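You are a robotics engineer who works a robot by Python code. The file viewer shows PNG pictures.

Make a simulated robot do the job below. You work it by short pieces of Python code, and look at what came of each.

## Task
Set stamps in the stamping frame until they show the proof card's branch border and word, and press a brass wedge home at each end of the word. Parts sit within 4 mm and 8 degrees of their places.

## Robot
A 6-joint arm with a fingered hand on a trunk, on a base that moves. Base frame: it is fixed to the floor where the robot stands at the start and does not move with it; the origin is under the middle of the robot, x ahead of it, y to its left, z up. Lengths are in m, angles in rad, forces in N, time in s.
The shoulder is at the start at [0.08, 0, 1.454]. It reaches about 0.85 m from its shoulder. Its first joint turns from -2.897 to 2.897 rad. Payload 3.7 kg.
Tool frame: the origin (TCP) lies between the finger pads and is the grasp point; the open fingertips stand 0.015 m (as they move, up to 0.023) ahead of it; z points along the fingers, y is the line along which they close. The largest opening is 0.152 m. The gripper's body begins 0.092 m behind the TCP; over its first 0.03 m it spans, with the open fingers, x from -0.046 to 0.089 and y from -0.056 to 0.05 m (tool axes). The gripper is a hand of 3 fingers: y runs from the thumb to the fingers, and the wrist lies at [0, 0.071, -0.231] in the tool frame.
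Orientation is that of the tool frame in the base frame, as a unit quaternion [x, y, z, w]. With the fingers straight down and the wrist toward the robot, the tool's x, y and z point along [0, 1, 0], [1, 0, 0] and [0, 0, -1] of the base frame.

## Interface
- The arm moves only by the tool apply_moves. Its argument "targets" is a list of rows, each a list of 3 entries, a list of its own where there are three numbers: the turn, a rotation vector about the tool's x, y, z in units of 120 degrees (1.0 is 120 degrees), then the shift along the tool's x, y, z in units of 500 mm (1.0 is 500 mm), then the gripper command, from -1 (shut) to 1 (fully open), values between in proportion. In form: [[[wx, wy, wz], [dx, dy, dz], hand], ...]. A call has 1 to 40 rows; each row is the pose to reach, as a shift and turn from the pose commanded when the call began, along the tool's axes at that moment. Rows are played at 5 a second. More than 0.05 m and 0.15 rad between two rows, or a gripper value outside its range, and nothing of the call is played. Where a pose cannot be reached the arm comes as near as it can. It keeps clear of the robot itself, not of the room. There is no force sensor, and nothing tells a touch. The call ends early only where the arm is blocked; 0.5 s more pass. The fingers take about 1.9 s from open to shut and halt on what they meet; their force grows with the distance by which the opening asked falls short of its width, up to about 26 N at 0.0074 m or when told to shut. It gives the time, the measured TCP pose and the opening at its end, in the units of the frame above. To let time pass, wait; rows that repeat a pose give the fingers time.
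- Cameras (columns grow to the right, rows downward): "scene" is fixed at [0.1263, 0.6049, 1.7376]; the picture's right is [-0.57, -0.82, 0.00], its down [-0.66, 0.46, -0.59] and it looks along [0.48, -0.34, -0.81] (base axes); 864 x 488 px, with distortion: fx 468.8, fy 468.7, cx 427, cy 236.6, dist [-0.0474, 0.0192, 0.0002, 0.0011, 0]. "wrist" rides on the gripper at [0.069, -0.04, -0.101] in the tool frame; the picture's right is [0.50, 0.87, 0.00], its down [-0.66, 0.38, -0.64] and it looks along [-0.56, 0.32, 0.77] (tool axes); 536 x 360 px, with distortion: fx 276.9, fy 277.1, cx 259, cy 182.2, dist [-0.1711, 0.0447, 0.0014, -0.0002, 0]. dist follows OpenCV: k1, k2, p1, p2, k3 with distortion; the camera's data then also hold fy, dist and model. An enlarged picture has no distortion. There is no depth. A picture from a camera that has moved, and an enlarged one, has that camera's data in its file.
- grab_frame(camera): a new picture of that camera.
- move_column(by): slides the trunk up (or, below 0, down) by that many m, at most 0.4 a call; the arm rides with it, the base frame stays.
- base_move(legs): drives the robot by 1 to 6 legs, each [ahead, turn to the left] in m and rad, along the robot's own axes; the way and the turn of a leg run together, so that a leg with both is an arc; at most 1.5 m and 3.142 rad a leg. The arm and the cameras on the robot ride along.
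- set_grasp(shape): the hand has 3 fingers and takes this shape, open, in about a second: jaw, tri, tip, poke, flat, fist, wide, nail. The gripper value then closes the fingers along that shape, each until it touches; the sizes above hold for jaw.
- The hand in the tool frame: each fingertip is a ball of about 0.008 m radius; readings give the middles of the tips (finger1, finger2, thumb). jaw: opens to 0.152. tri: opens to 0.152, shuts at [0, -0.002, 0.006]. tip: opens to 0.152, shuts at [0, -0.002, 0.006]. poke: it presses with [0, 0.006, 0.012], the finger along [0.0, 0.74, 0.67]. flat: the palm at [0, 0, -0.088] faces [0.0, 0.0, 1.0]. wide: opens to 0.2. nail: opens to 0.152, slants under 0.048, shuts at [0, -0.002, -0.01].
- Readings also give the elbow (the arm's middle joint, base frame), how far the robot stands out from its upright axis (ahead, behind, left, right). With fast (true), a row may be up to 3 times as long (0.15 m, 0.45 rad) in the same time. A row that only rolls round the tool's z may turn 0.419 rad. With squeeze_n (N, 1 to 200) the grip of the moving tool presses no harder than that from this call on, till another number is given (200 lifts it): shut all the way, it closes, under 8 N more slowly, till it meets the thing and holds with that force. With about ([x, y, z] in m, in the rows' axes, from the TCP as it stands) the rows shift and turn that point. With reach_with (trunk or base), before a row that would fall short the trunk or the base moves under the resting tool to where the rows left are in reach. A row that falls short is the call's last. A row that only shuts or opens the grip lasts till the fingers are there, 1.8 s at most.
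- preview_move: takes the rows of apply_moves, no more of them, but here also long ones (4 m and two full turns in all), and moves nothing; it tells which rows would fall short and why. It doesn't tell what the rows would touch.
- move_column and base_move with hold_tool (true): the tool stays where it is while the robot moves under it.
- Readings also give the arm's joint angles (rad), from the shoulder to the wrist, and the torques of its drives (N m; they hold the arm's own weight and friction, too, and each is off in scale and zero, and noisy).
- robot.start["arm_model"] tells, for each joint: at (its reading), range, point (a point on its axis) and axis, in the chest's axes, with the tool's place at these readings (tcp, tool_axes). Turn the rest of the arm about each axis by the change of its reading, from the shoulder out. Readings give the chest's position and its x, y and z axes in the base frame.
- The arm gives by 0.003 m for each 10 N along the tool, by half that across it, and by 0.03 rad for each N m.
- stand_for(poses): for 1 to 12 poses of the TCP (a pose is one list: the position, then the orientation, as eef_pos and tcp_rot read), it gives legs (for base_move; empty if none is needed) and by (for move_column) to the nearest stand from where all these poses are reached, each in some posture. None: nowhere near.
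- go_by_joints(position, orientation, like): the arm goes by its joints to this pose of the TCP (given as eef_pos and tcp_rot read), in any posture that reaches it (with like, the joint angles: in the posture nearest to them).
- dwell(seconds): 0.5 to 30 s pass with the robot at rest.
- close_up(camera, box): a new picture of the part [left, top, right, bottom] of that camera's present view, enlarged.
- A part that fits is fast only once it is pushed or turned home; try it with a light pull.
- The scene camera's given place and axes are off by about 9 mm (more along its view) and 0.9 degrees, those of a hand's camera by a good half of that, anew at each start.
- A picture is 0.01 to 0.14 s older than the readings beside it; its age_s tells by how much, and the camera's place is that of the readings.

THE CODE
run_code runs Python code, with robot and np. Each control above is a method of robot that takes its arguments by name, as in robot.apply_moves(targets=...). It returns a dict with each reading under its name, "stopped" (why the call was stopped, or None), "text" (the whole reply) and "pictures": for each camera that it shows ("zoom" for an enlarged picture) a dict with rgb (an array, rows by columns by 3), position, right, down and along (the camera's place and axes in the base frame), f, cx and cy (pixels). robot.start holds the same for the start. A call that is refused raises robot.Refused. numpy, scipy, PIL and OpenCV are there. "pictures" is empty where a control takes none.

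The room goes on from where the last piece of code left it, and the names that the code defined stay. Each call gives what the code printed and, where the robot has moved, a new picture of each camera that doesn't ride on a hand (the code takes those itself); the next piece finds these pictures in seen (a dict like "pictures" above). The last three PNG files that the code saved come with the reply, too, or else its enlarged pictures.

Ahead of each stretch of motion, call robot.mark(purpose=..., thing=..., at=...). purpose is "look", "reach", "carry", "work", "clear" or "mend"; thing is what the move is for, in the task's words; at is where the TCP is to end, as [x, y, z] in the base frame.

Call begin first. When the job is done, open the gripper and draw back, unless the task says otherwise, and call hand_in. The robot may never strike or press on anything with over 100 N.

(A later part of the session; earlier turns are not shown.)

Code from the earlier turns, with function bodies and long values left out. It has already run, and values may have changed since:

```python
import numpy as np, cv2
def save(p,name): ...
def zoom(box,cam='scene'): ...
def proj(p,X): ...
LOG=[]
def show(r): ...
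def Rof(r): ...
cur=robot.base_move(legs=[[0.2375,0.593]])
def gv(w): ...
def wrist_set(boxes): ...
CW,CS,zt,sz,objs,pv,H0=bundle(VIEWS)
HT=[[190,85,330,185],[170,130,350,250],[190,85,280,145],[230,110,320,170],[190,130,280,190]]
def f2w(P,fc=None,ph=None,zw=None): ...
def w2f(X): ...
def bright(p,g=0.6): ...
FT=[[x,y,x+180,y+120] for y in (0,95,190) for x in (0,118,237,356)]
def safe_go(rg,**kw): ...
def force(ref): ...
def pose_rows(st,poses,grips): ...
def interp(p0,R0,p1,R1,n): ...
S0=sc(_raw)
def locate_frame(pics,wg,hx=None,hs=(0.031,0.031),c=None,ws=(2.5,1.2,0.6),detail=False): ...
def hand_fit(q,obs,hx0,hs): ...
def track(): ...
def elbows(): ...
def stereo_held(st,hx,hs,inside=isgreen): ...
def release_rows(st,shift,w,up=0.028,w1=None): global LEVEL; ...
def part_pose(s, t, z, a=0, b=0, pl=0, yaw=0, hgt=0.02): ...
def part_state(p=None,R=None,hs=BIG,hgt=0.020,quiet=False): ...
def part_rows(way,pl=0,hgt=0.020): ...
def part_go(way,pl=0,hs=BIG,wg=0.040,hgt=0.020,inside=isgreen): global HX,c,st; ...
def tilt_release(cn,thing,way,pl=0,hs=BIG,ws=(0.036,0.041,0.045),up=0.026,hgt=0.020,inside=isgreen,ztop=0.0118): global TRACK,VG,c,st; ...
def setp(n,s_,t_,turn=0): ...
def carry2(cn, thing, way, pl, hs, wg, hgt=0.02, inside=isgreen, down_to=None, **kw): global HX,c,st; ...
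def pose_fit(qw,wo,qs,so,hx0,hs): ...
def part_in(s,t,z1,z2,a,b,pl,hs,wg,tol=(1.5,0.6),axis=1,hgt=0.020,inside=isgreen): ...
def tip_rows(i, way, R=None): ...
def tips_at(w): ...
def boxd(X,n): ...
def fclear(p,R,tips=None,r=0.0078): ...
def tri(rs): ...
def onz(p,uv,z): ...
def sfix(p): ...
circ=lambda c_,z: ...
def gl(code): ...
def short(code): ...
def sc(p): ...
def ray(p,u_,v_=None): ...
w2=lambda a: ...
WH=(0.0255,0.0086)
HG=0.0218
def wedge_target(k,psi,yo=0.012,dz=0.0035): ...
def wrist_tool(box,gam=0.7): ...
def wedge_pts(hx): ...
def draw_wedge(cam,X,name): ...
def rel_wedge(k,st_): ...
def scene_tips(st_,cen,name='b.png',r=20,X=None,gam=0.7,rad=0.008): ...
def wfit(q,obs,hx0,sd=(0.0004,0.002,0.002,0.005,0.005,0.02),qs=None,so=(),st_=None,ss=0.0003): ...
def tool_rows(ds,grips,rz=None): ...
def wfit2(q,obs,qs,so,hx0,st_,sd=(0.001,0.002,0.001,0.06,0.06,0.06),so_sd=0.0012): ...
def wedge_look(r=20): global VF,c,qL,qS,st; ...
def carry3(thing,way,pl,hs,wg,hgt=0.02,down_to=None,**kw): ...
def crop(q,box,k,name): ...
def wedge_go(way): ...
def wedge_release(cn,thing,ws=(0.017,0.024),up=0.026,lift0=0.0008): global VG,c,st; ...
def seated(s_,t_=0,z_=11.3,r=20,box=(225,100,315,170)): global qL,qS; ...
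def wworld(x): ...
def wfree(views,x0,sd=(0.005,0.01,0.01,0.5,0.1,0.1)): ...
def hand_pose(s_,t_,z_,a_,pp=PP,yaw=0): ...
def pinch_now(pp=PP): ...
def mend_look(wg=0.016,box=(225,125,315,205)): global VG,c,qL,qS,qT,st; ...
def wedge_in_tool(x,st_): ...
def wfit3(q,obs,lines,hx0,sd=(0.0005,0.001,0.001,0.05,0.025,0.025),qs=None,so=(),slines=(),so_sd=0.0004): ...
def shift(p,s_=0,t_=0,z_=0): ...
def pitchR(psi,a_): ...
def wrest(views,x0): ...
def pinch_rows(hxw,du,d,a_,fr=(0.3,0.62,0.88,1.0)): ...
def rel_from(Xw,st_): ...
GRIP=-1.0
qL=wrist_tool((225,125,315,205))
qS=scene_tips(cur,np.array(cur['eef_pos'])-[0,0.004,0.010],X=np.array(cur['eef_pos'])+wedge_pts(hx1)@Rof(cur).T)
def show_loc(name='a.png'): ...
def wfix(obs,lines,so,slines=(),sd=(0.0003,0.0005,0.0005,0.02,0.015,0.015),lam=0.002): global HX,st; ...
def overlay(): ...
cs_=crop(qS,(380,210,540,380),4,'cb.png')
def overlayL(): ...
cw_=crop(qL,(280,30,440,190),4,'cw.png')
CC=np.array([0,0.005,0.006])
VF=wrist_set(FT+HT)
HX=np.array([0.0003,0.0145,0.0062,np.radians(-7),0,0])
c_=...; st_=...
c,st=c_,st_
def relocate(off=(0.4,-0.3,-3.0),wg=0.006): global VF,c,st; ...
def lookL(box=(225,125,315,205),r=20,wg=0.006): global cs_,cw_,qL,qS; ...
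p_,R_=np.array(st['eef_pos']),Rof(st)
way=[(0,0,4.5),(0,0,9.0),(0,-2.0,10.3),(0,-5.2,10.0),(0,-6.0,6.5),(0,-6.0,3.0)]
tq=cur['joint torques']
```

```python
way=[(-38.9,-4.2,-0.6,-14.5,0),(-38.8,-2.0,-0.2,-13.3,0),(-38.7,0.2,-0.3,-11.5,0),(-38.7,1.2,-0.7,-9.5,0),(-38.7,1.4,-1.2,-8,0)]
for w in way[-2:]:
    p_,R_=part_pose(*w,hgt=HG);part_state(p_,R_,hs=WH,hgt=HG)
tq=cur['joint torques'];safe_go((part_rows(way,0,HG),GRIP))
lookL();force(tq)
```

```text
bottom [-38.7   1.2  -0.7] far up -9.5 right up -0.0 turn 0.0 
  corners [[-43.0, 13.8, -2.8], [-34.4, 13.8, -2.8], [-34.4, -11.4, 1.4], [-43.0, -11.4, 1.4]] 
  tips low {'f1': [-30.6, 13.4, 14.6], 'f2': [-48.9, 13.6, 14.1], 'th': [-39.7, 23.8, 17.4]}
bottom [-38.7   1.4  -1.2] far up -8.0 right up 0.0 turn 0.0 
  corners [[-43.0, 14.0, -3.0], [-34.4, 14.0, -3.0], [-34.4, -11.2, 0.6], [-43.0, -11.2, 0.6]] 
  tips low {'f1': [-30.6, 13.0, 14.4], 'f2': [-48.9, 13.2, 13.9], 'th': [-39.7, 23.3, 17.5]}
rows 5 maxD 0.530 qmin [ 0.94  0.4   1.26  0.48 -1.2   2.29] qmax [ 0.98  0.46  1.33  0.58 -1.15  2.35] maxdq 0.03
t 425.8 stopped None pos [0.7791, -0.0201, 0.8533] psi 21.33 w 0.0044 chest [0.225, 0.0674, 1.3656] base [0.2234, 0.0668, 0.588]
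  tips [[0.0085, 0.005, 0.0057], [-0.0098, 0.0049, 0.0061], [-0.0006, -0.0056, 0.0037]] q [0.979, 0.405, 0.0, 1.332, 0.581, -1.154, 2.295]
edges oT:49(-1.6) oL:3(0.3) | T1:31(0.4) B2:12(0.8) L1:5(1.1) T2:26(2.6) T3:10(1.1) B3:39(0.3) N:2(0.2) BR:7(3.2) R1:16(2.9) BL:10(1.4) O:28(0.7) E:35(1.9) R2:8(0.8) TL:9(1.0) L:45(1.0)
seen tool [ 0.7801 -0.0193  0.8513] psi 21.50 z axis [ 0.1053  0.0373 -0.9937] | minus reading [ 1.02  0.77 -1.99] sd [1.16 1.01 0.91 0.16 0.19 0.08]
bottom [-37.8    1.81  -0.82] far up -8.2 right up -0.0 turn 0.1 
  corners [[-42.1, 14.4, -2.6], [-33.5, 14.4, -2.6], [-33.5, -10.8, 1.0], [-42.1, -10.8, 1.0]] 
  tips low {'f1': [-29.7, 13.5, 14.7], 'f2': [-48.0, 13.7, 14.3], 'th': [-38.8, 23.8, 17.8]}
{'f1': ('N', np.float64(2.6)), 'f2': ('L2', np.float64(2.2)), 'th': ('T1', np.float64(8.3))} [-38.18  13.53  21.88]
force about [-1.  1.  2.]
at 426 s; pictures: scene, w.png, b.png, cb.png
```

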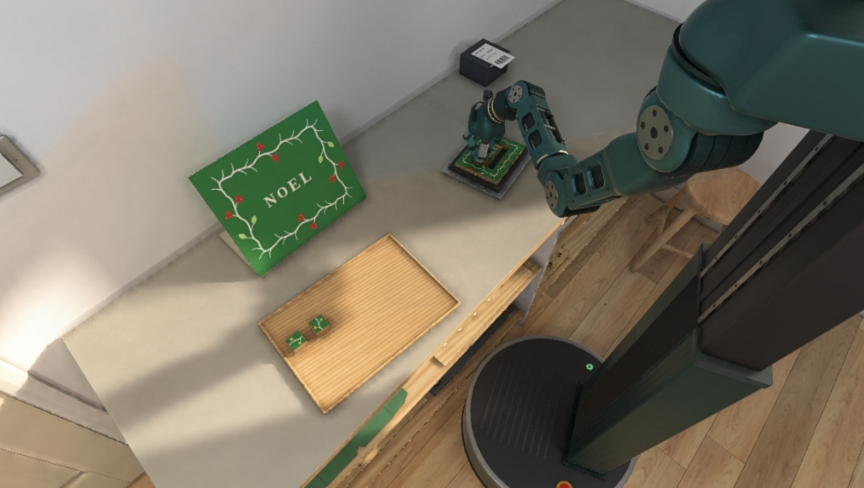

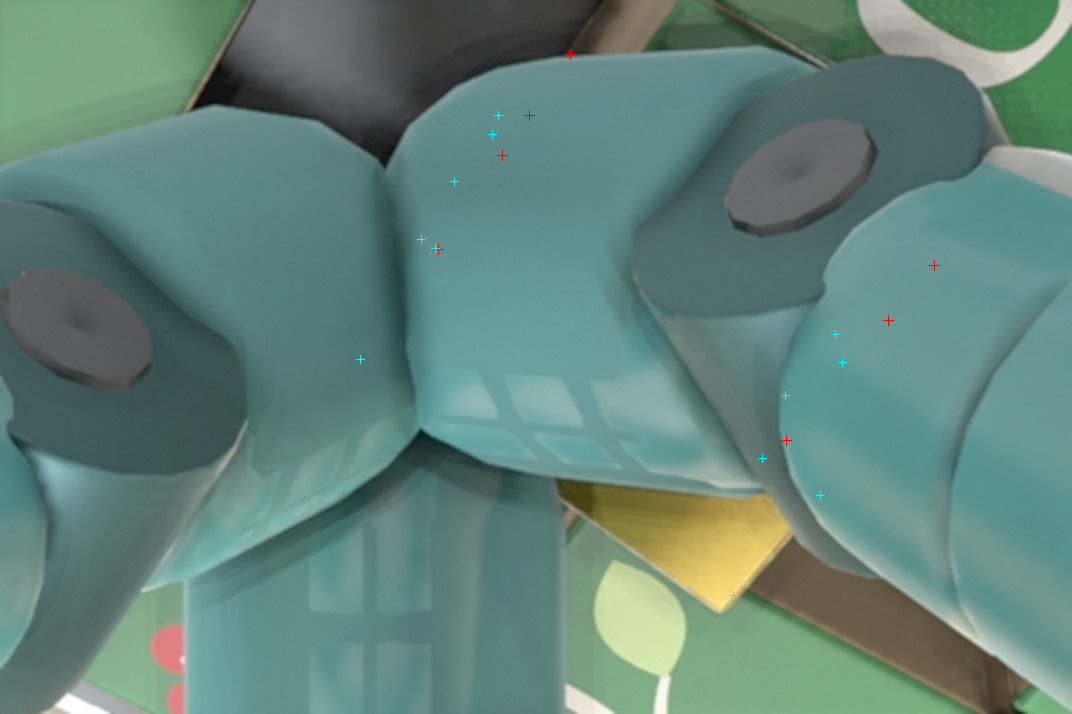

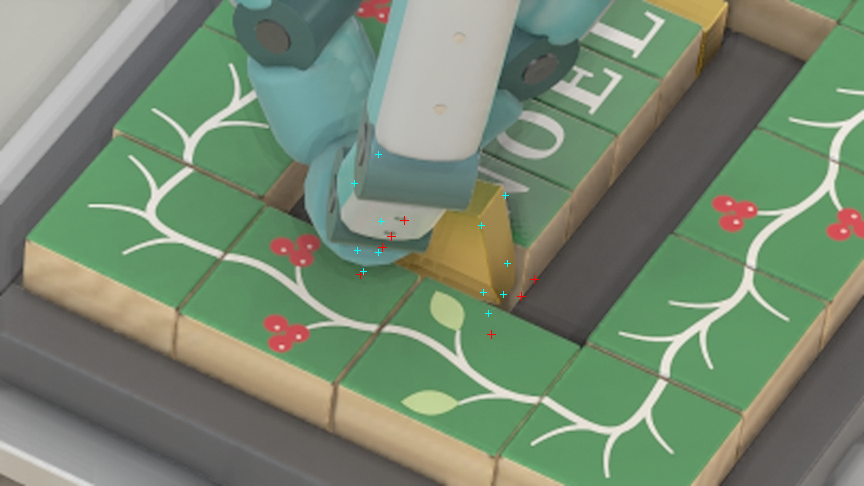

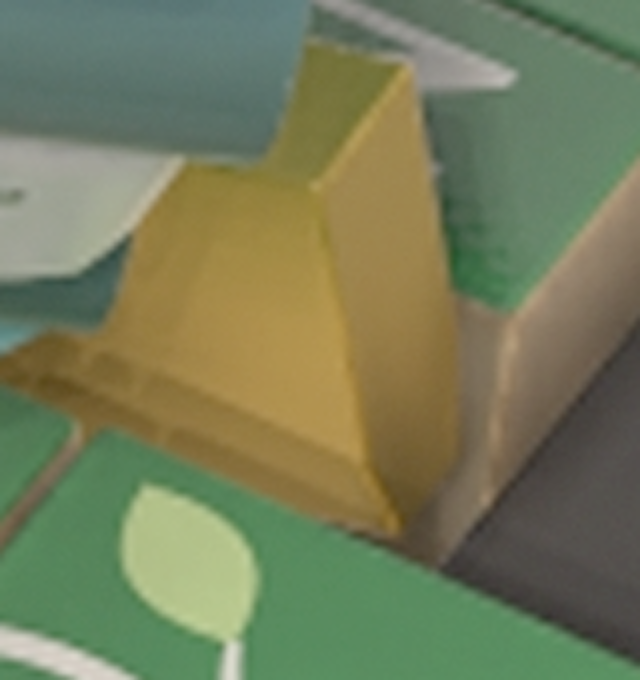

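```python
wfix([(3,(721,613))],[((0,3),(562,498)),((2,3),(793,535))],[(2,cs_(412,62)),(3,cs_(318,190)),(10,cs_(455,470)),(11,cs_(398,538))],slines=[((0,3),cs_(190,165)),((1,2),cs_(312,42)),((3,7),cs_(362,465)),((2,6),cs_(455,320))],sd=(0.001,0.003,0.003,0.3,0.05,0.05),lam=0.001)
overlayL();print(pinch_now(CC))
```

```text
wedge in tool mm [ 0.23 13.27  5.54] deg [-20.53   1.81  -0.21] hand moved [-0.01 -0.01 -0.02] max res 1.5 minus reading [ 1.01  0.77 -2.01]
bottom [-37.23  -0.07   0.27] far up -14.1 right up 2.0 turn -0.1 
  corners [[-41.5, 12.3, -3.0], [-32.9, 12.3, -2.7], [-33.0, -12.4, 3.5], [-41.6, -12.4, 3.2]] 
  tips low {'f1': [-29.7, 13.5, 14.7], 'f2': [-48.0, 13.7, 14.2], 'th': [-38.8, 23.8, 17.8]}
{'f1': ('N', np.float64(2.4)), 'f2': ('L2', np.float64(2.0)), 'th': ('T1', np.float64(8.1))}
[-38.19  13.52  21.86]
at 426 s; pictures: w.png, b.png
```

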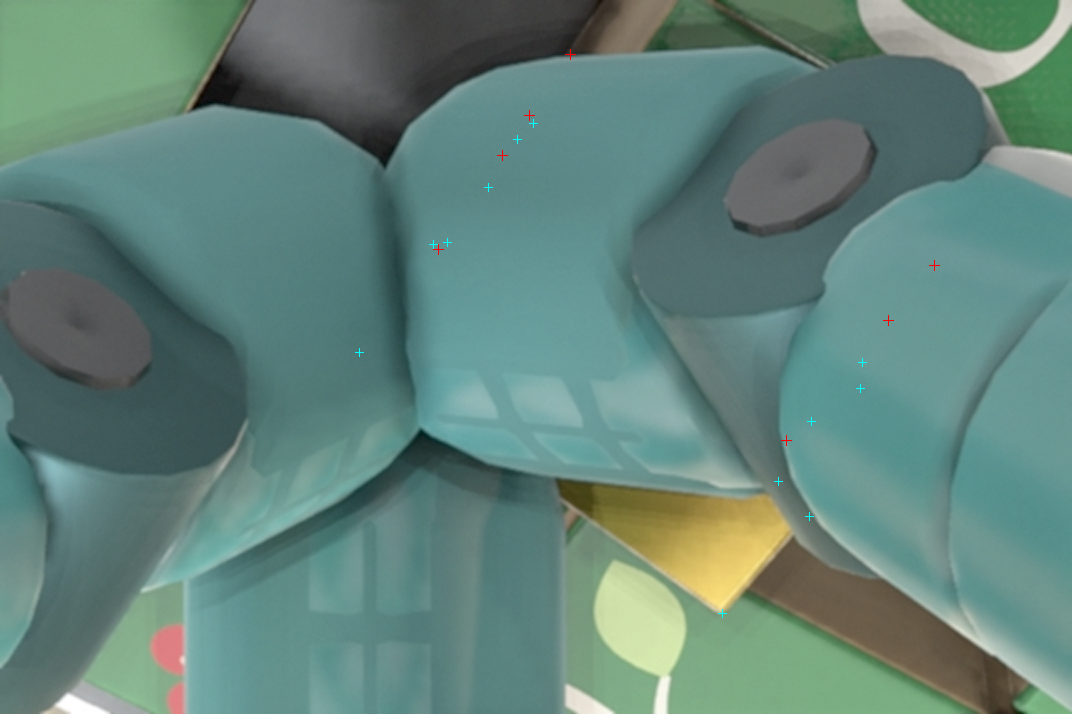

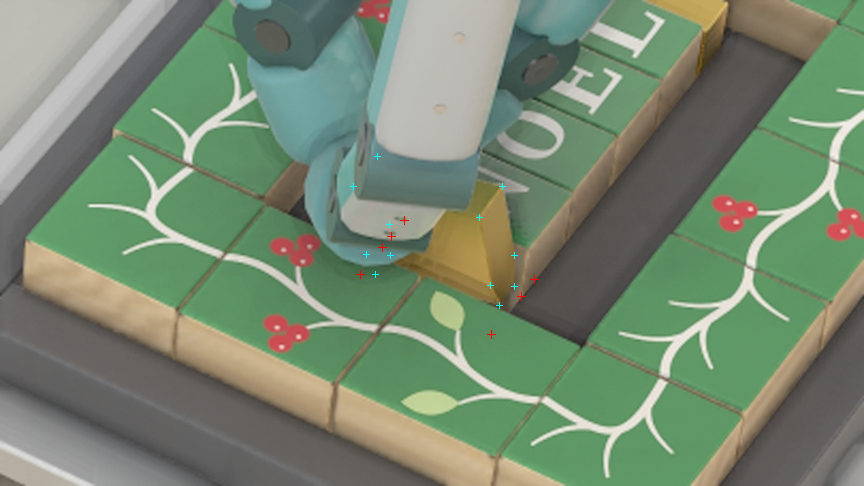

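```python
way=[(-37.5,0.15,-0.5,-11,1.5),(-37.8,0.3,-1.3,-8,1.2),(-38.0,0.4,-2.2,-5.5,1),(-38.1,0.45,-3.2,-3.5,1),(-38.1,0.45,-4.2,-3,1)]
for w in way[-1:]:
    p_,R_=part_pose(*w,hgt=HG);part_state(p_,R_,hs=WH,hgt=HG)
tq=cur['joint torques'];safe_go((part_rows(way,0,HG),GRIP))
lookL();force(tq)
```

```text
bottom [-38.1    0.45  -4.2 ] far up -3.0 right up 1.0 turn 0.0 
  corners [[-42.4, 13.2, -4.9], [-33.8, 13.2, -4.8], [-33.8, -12.3, -3.5], [-42.4, -12.3, -3.6]] 
  tips low {'f1': [-30.2, 9.5, 12.3], 'f2': [-48.5, 9.7, 12.2], 'th': [-39.2, 19.0, 17.5]}
rows 5 maxD 0.518 qmin [ 1.    0.31  1.34  0.65 -1.13  2.12] qmax [ 1.06  0.38  1.38  0.82 -1.07  2.25] maxdq 0.06
t 427.0 stopped None pos [0.7724, -0.0207, 0.8523] psi 21.25 w 0.0044 chest [0.225, 0.0673, 1.3656] base [0.2234, 0.0668, 0.588]
  tips [[0.0085, 0.005, 0.0057], [-0.0098, 0.0049, 0.0061], [-0.0006, -0.0056, 0.0037]] q [1.065, 0.305, 0.0, 1.398, 0.82, -1.073, 2.128]
edges oT:49(-1.9) oB:15(-0.3) | T1:31(0.7) B2:10(1.1) L1:3(0.4) T2:24(1.0) T3:8(2.7) B3:28(0.4) N:4(3.3) BR:2(4.1) R1:13(3.3) BL:12(1.6) O:32(3.7) E:35(2.4) R2:5(0.7) TL:14(1.2) L:44(0.6)
seen tool [ 0.7744 -0.0201  0.8497] psi 21.31 z axis [ 0.2775  0.1235 -0.9527] | minus reading [ 2.    0.6  -2.63] sd [1.28 0.88 0.88 0.13 0.19 0.08]
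bottom [-39.11   0.18  -4.31] far up -2.9 right up 1.0 turn -0.1 
  corners [[-43.4, 12.9, -5.0], [-34.8, 12.9, -4.9], [-34.8, -12.6, -3.6], [-43.4, -12.5, -3.8]] 
  tips low {'f1': [-31.2, 9.2, 12.2], 'f2': [-49.5, 9.4, 12.1], 'th': [-40.2, 18.7, 17.4]}
{'f1': ('N', np.float64(0.1)), 'f2': ('L2', np.float64(-0.0)), 'th': ('L2', np.float64(7.9))} [-39.69   9.29  19.53]
force about [-2.  3.  2.]
at 427 s; pictures: scene, w.png, b.png, cb.png
```

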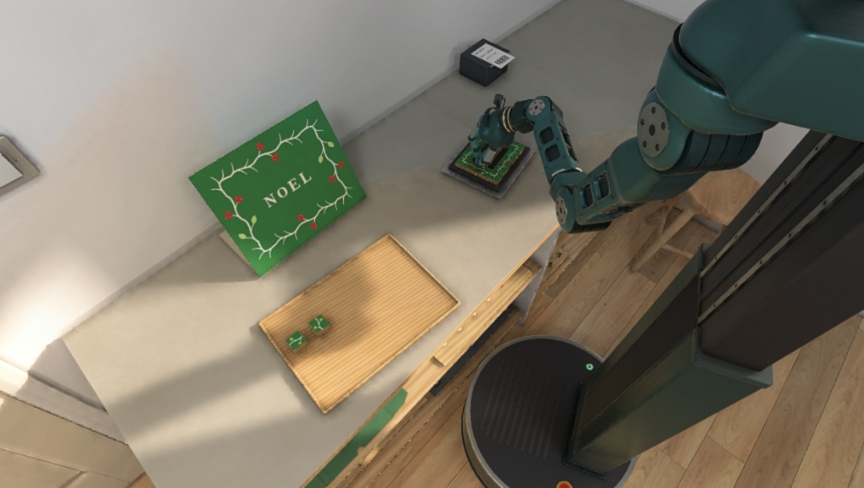

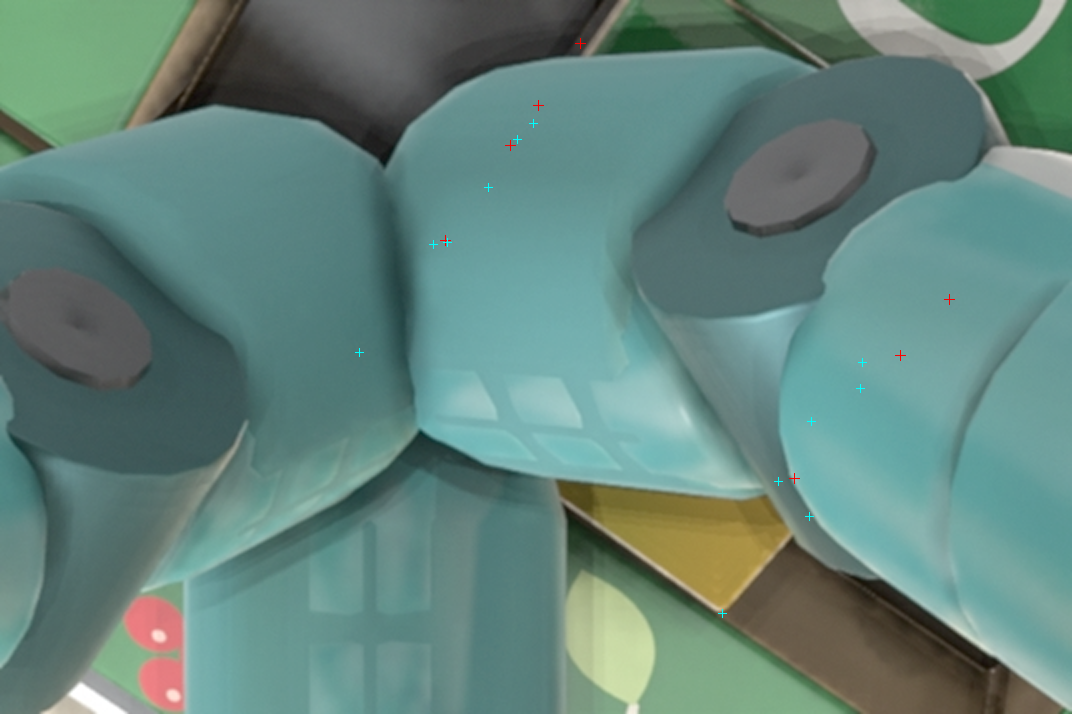

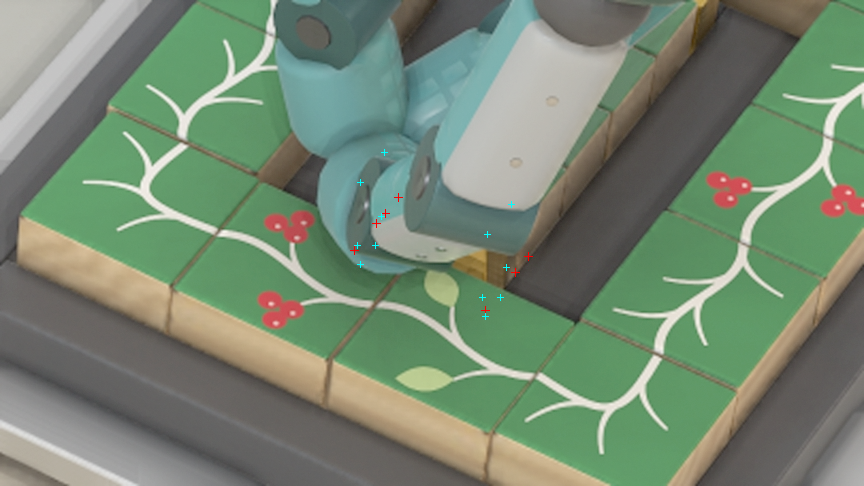

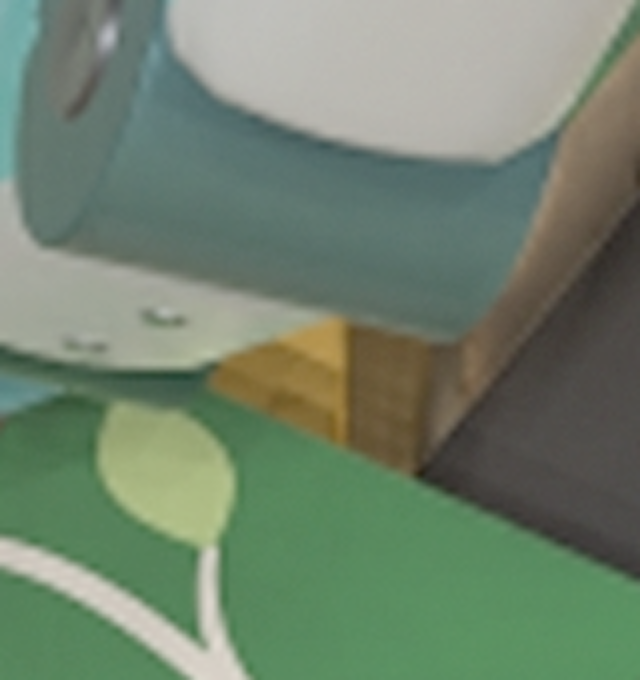

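```python
p_,R_=np.array(st['eef_pos']),Rof(st)
pe,Re=hand_pose(-39.5,-5.5,53,20)
poses=[(p_,R_),(shift(p_,0,0,3),R_),(shift(p_,0,-0.5,10),R_)]+interp(shift(p_,0,-0.5,10),R_,pe,Re,2)
G=[gv(0.0135),gv(0.0135),gv(0.0135),gv(0.02),gv(0.02)]
robot.mark(purpose='clear',thing='left brass wedge',at=list(map(float,pe)))
safe_go((pose_rows(st,poses,G),G[-1]))
HX=None;relocate(off=(1.5,0.6,-2.3),wg=0.02)
seated(-39,0,11.3,r=20,box=(225,85,335,175))
```

```text
t 429.0 stopped None pos [0.7623, -0.0262, 0.8862] psi 21.91 w 0.019 chest [0.2249, 0.0675, 1.3656] base [0.2234, 0.0668, 0.588]
  tips [[0.016, 0.0092, 0.0066], [-0.015, 0.008, 0.0057], [0.0005, -0.0181, 0.0063]] q [1.105, 0.267, 0.0, 1.559, 0.84, -1.164, 2.168]
edges oT:44(-1.5) oB:27(-0.2) oL:21(0.1) | T1:32(0.3) B2:22(2.0) L1:7(0.5) T2:25(0.7) T3:9(2.3) L2:12(1.4) B3:37(0.3) N:38(0.7) BR:8(4.0) R1:19(2.2) BL:25(1.1) O:32(1.9) E:20(1.3) R2:4(1.0) TL:23(1.4) L:35(1.0)
seen tool [ 0.763  -0.0249  0.8838] psi 22.02 z axis [ 0.3204  0.133  -0.9379] | minus reading [ 0.74  1.31 -2.38] sd [1.03 0.97 0.67 0.19 0.19 0.09]
wrist [[355.0, 349.0], [410.0, 264.0], [670.0, 456.0], [609.0, 534.0]]
scene [[357.0, 230.0], [381.0, 201.0], [506.0, 258.0], [483.0, 287.0]]
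at 429 s; pictures: scene, w.png, b.png
```

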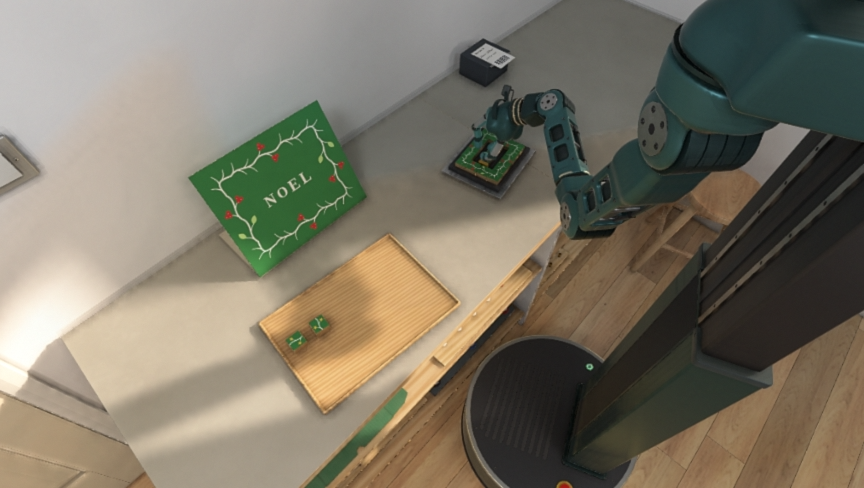

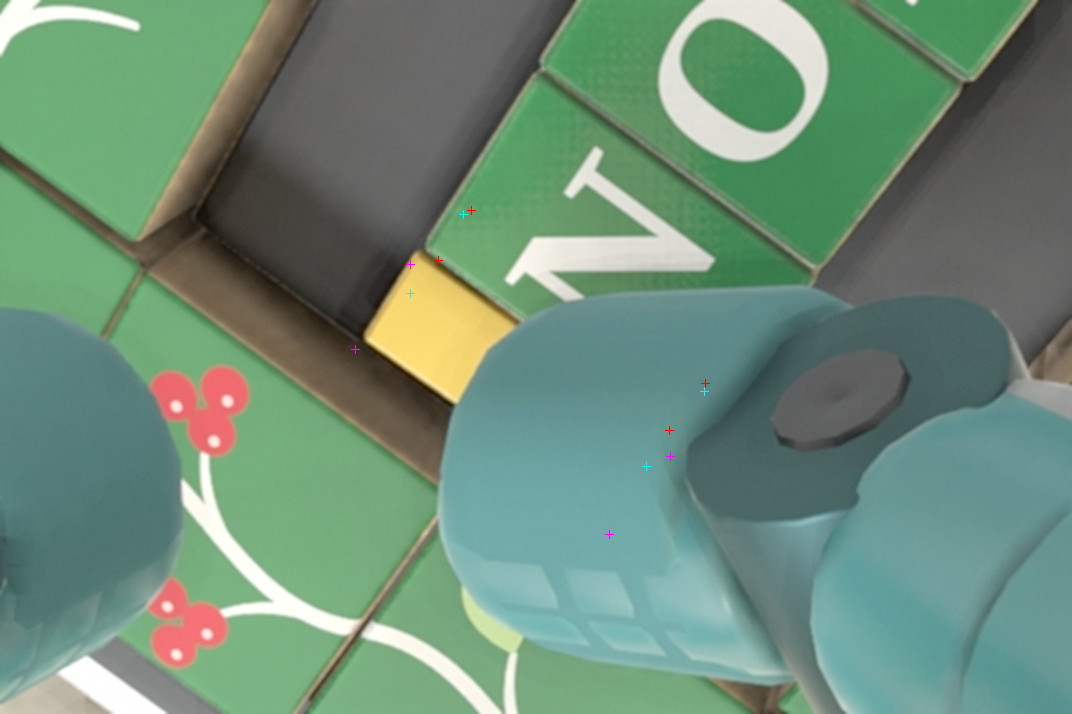

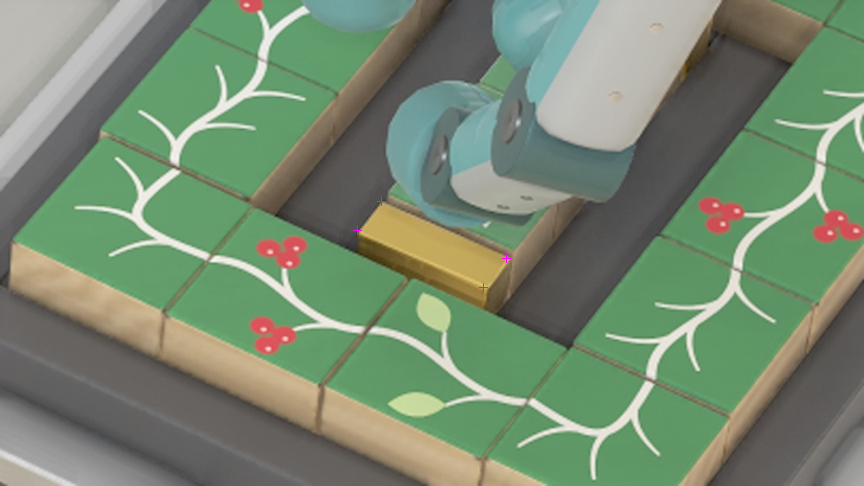

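```python
xl=wfree([(qL,[(0,(363,339)),(1,(418,250))]),(qS,[(0,(359,233)),(1,(383,203)),(2,(508,261)),(3,(485,290))])],[-0.039,0,0.0113,0,0,0],sd=(0.003,0.003,0.003,0.1,0.02,0.05))
robot.mark(purpose='reach',thing='left brass wedge',at=list(map(float,f2w(np.array([xl[0],xl[1],0.025])))))
r=robot.set_grasp(shape='poke');cur=r;LOG.append({k:v for k,v in r.items() if k!='pictures'});show(r);print(r['text']);GRIP=1.0
print([np.round(w2f(np.array(st['eef_pos'])+Rof(st)@np.array(t_))*1e3,1).tolist() for t_ in r['fingertips']])
q_=robot.grab_frame(camera='wrist')['pictures']['wrist'];save(cv2.resize(q_['rgb'],None,fx=2,fy=2),'w.png')
uu,vv=proj(S0,f2w(np.array([0,0,0.03]))[None])[0];save(bright(zoom([uu-70,vv-50,uu+70,vv+40]),0.62)['rgb'],'b.png')
```

```text
top centre [-38.14  -0.01   9.95] pitch/roll/yaw [ 0.8 -0.2  0.5] max res 0.9
[[-42.5, 12.7, 10.2], [-33.9, 12.8, 10.1], [-33.7, -12.7, 9.8], [-42.3, -12.8, 9.8], [-42.6, 12.9, -5.6], [-34.0, 13.0, -5.7], [-33.8, -12.5, -6.0], [-42.4, -12.6, -6.0], [-41.1, 13.0, -11.7], [-35.6, 13.1, -11.7], [-35.3, -12.4, -12.0], [-40.8, -12.5, -12.0]]
t 430.6 stopped None pos [0.7628, -0.0263, 0.8862] psi 21.92 w 0.0 chest [0.225, 0.0674, 1.3656] base [0.2234, 0.0668, 0.588]
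  tips [[0.0168, 0.0095, -0.0315], [-0.0156, 0.0096, -0.0313], [0.0, 0.0017, 0.0067]] q [1.105, 0.269, 0.0, 1.557, 0.838, -1.164, 2.168]
clock: 430.6
eef_pos: [0.7628, -0.0263, 0.8862]
tcp_rot: [0.816, -0.551, 0.098, -0.147]
grip_width: 0.0
shape: poke
fingertips: [[0.0168, 0.0095, -0.0315], [-0.0156, 0.0096, -0.0313], [0.0, 0.0017, 0.0067]]
joint angles: [1.105, 0.269, 0.0, 1.557, 0.838, -1.164, 2.168]
joint torques: [0.18, 6.7, -1.3, 4.93, 0.4, 0.42, 0.08]
elbow: [0.4006, 0.0488, 1.0447]
trunk travel left (down, up): [-0.724, 0.116]
robot x, y, heading: [0.2234, 0.0668, 0.588]
stands out: [0.426, 0.268, 0.304, 0.469]
chest position: [0.225, 0.0674, 1.3656]
chest axes: [[0.834, 0.5518, 0.0], [-0.5518, 0.834, 0.0001], [0.0, -0.0001, 1.0]]
[[-22.3, -19.8, 87.1], [-54.7, -20.1, 87.0], [-39.4, 0.6, 54.0]]
at 431 s; pictures: scene, w.png, b.png
```

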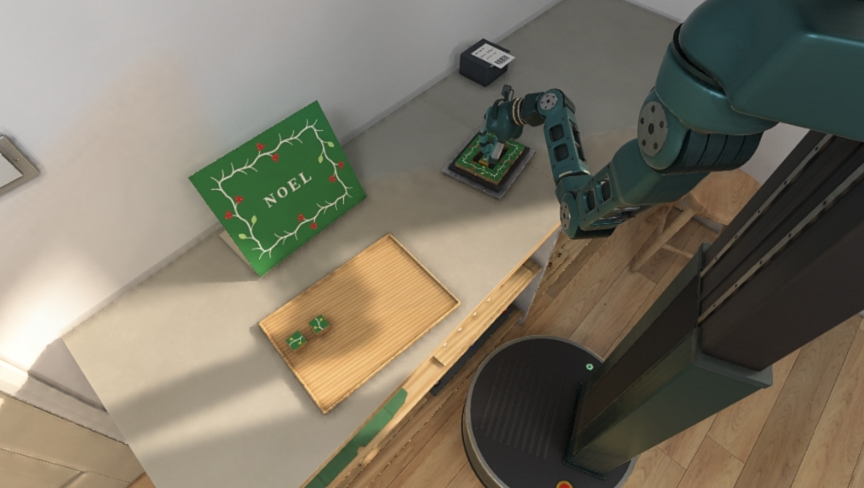

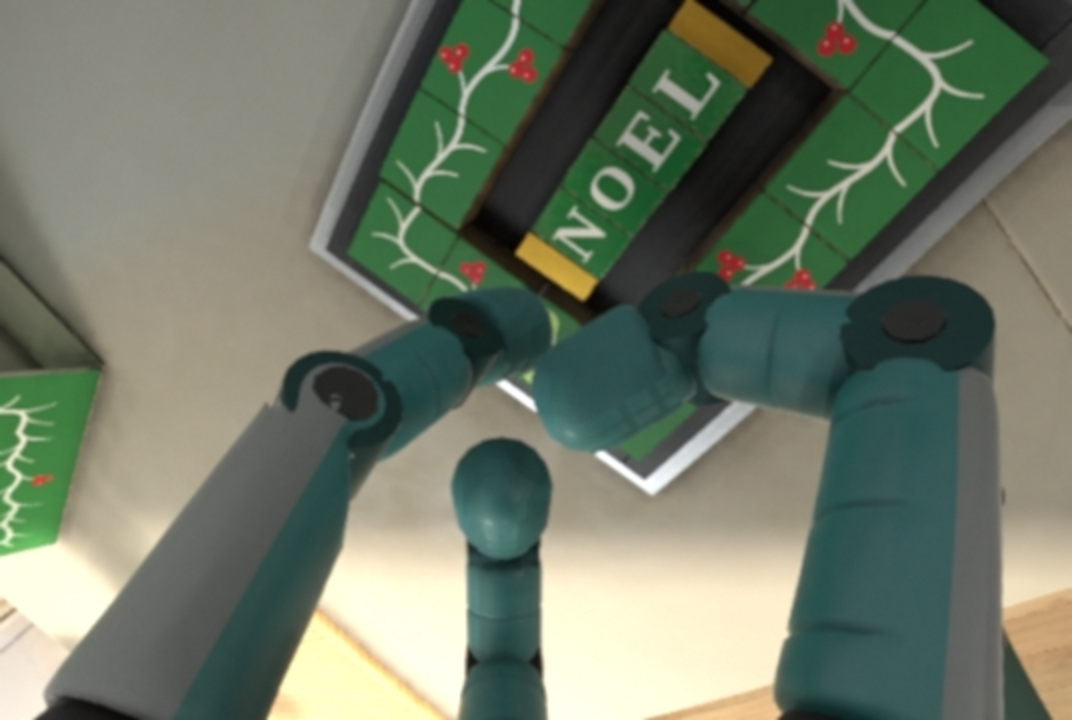

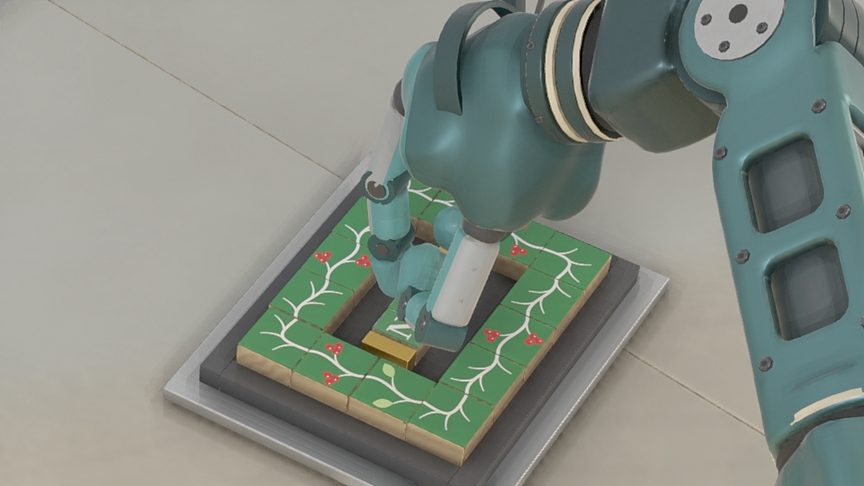

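```python
TP=np.array([0,0.001,0.0067])
def poke_pose(s_,t_,z_,a_=20): return hand_pose(s_,t_,z_,a_,pp=TP)
way=[(-39.5,0.5,42),(-39.5,0.4,29),(-39.5,0.3,21.5),(-39.5,0.3,18.8)]
tqf=cur['joint torques']
safe_go((pose_rows(st,[poke_pose(*w) for w in way],[1.0]*len(way)),1.0))
def poke_look(s_,z_=10.3,box=(225,110,335,200)):
    relocate(off=(1.2,0.8,-2.2),wg=0.002);print('tip',pinch_now(TP),cur['fingertips'][2]);seated(s_,0,z_,r=20,box=box)
poke_look(-38.2);force(tqf)
```

```text
t 431.9 stopped None pos [0.7615, -0.0278, 0.8507] psi 21.46 w 0.0 chest [0.2249, 0.0675, 1.3656] base [0.2234, 0.0668, 0.588]
  tips [[0.0162, 0.0103, -0.0329], [-0.0167, 0.0098, -0.0332], [-0.0006, 0.0006, 0.0065]] q [1.101, 0.26, 0.0, 1.44, 0.869, -1.073, 2.072]
edges oT:58(-1.6) oB:15(-0.2) oL:3(0.3) | T1:37(0.9) B2:12(2.1) T2:24(1.5) T3:6(2.1) B3:35(0.3) N:20(0.8) BR:3(4.4) R1:14(2.3) BL:13(0.9) O:31(2.5) E:29(1.1) R2:1(1.6) TL:32(1.5) L:34(1.0)
seen tool [ 0.7625 -0.0263  0.8487] psi 21.62 z axis [ 0.3149  0.125  -0.9408] | minus reading [ 0.95  1.54 -2.01] sd [1.09 0.86 0.64 0.13 0.16 0.07]
tip [-38.26   0.18  19.13] [-0.0006, 0.0006, 0.0065]
wrist [[179.0, 299.0], [239.0, 201.0], [561.0, 431.0], [491.0, 521.0]]
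scene [[357.0, 230.0], [381.0, 201.0], [507.0, 257.0], [483.0, 287.0]]
force about [ 2. -2. -2.]
at 432 s; pictures: scene, w.png, b.png
```

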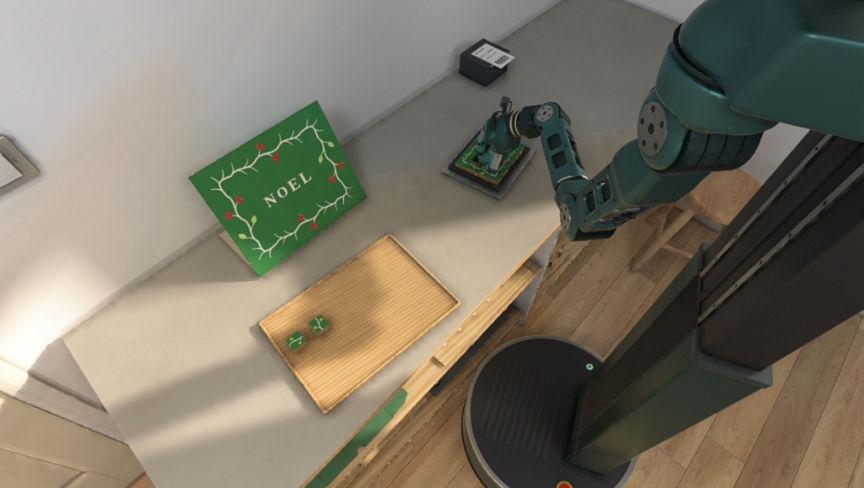

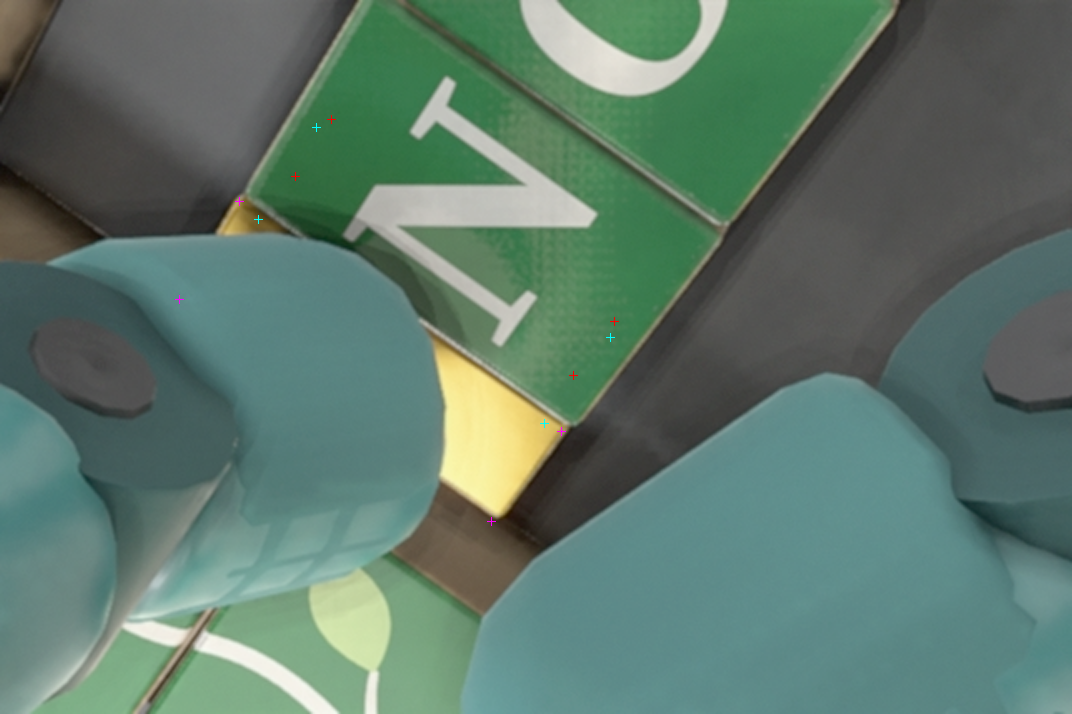

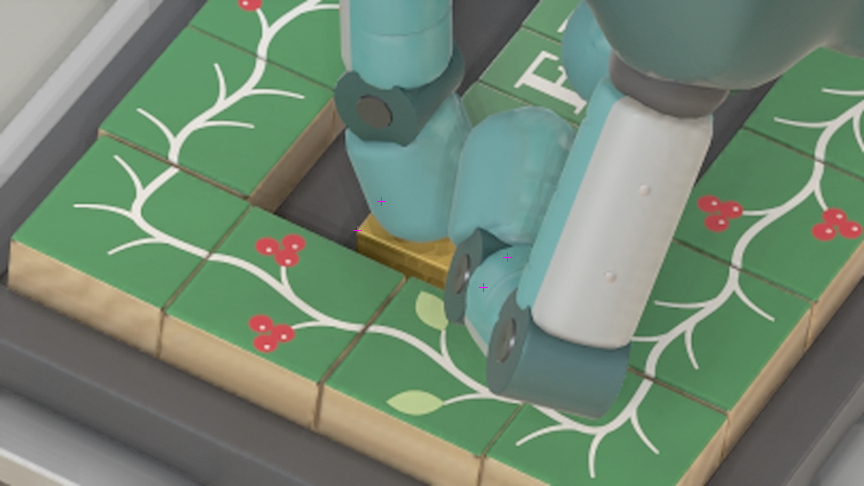

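```python
p_,R_=np.array(st['eef_pos']),Rof(st)
robot.mark(purpose='work',thing='left brass wedge',at=list(map(float,shift(p_,-1.3,0,-2))))
way=[(-1.3,0,-0.6),(-1.3,0,-3),(-1.3,0,-6),(-1.3,0,-8.5),(-1.3,0,-10.5),(-1.3,0,-10.5)]
tqf=cur['joint torques']
safe_go((pose_rows(st,[(shift(p_,*w),R_) for w in way],[1.0]*len(way)),1.0))
poke_look(-38.0);force(tqf);print(np.round(np.array(cur['joint torques'])-tqf,2))
```

```text
t 433.2 stopped None pos [0.7618, -0.0239, 0.8478] psi 21.41 w 0.0 chest [0.2223, 0.068, 1.3648] base [0.2234, 0.0668, 0.588]
  tips [[0.0162, 0.0103, -0.0329], [-0.0167, 0.0098, -0.0332], [0.0005, 0.0012, 0.0057]] q [1.096, 0.257, 0.0, 1.422, 0.883, -1.052, 2.053]
edges oT:57(-1.9) oB:12(-0.2) oL:3(0.6) | T1:37(0.8) B2:13(2.1) T2:23(1.5) T3:6(2.0) B3:34(0.3) N:20(0.9) BR:2(4.3) R1:11(3.0) BL:13(1.4) O:31(2.6) E:28(1.0) TL:31(1.3) L:37(1.0)
seen tool [ 0.7634 -0.0234  0.845 ] psi 21.61 z axis [ 0.3243  0.1254 -0.9376] | minus reading [ 1.63  0.55 -2.85] sd [1.13 0.86 0.65 0.13 0.15 0.07]
tip [-40.59   2.22  15.41] [0.0005, 0.0012, 0.0057]
wrist [[202.0, 310.0], [265.0, 209.0], [597.0, 447.0], [523.0, 540.0]]
scene [[357.0, 229.0], [380.0, 200.0], [506.0, 257.0], [482.0, 286.0]]
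force about [-1. -2. -9.]
[ 0.88 -3.55 -0.14 -3.08 -1.18 -0.32 -0.24]
at 433 s; pictures: scene, w.png, b.png
```

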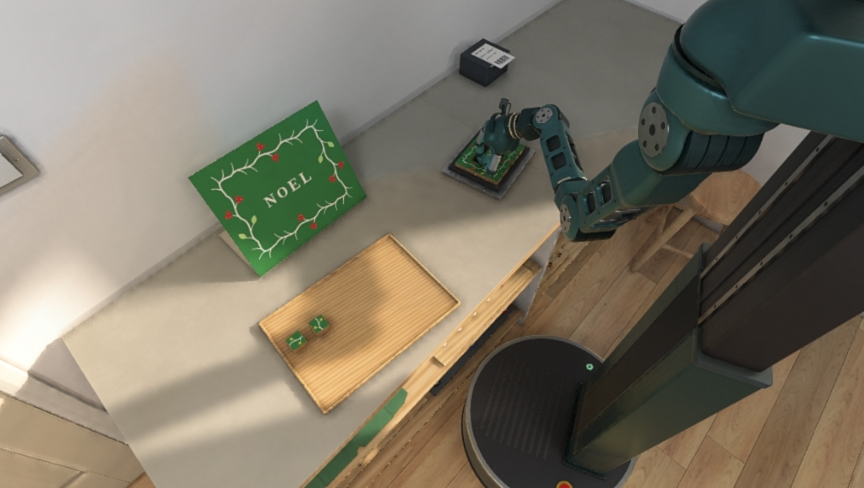

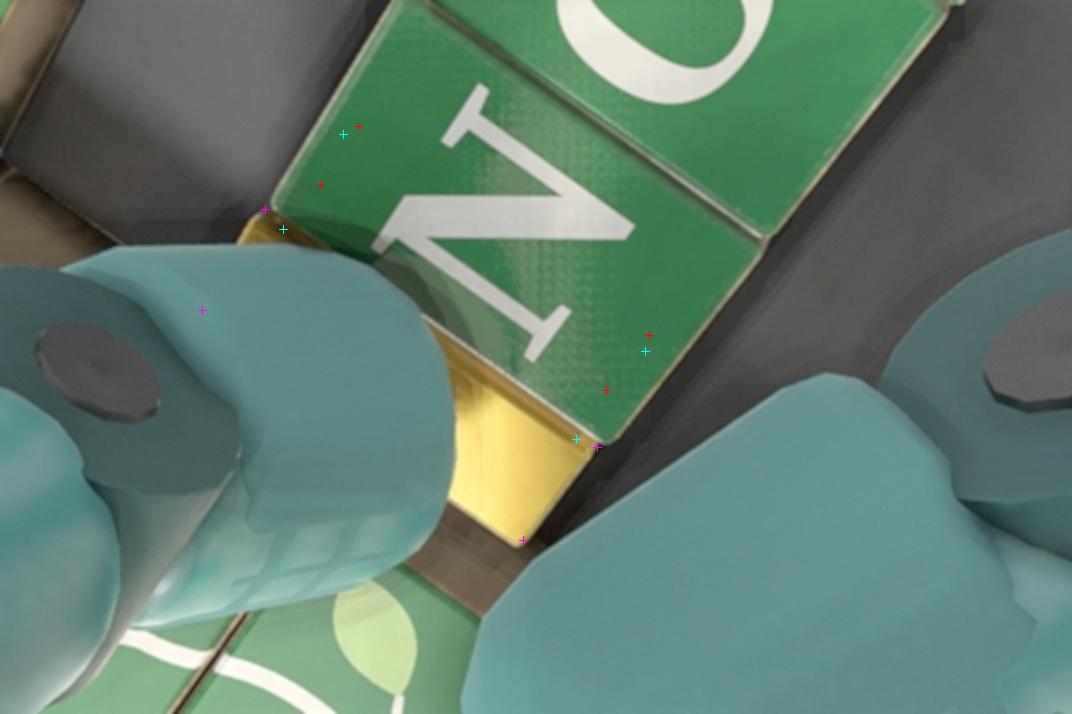

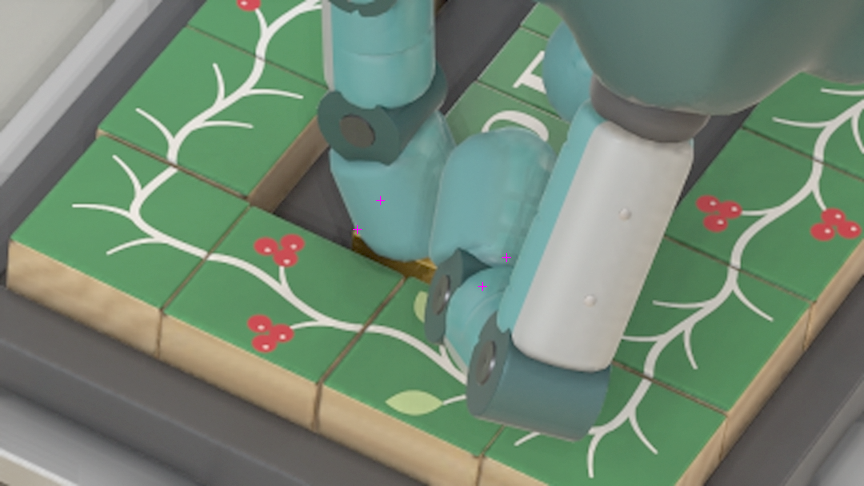

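```python
p_,R_=np.array(st['eef_pos']),Rof(st)
way=[(1.4,-0.8,-1.5),(2.2,-1.6,-4),(2.8,-2.4,-6.5),(3.0,-2.8,-8),(3.0,-2.8,-8)]
safe_go((pose_rows(st,[(shift(p_,*w),R_) for w in way],[1.0]*len(way)),1.0))
poke_look(-38.0);force(tqf);print(np.round(np.array(cur['joint torques'])-tqf,2))
```

```text
t 434.3 stopped None pos [0.7596, -0.0251, 0.8465] psi 21.70 w 0.0 chest [0.2189, 0.0699, 1.3654] base [0.2234, 0.0668, 0.588]
  tips [[0.0162, 0.0103, -0.0329], [-0.0167, 0.0098, -0.0332], [0.0001, 0.0002, 0.0069]] q [1.108, 0.258, 0.0, 1.408, 0.909, -1.054, 2.026]
edges oT:57(-1.8) oB:14(-0.1) oL:3(0.5) | T1:38(0.8) B2:16(1.9) T2:24(1.4) T3:5(2.2) B3:32(0.3) N:24(0.9) BR:1(4.3) R1:11(3.1) BL:11(1.2) O:30(2.6) E:28(1.1) TL:34(1.4) L:35(0.9)
seen tool [ 0.7617 -0.0242  0.8452] psi 21.80 z axis [ 0.3343  0.1322 -0.9331] | minus reading [ 2.09  0.88 -1.32] sd [1.11 0.85 0.66 0.13 0.15 0.07]
tip [-40.44   0.37  15.66] [0.0001, 0.0002, 0.0069]
wrist [[181.0, 293.0], [244.0, 191.0], [573.0, 432.0], [500.0, 525.0]]
scene [[357.0, 229.0], [380.0, 200.0], [506.0, 257.0], [482.0, 286.0]]
force about [-12.  -7. -18.]
[ 7.25 -8.56 -0.71 -6.72 -3.92 -0.01 -1.08]
at 434 s; pictures: scene, w.png, b.png
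```

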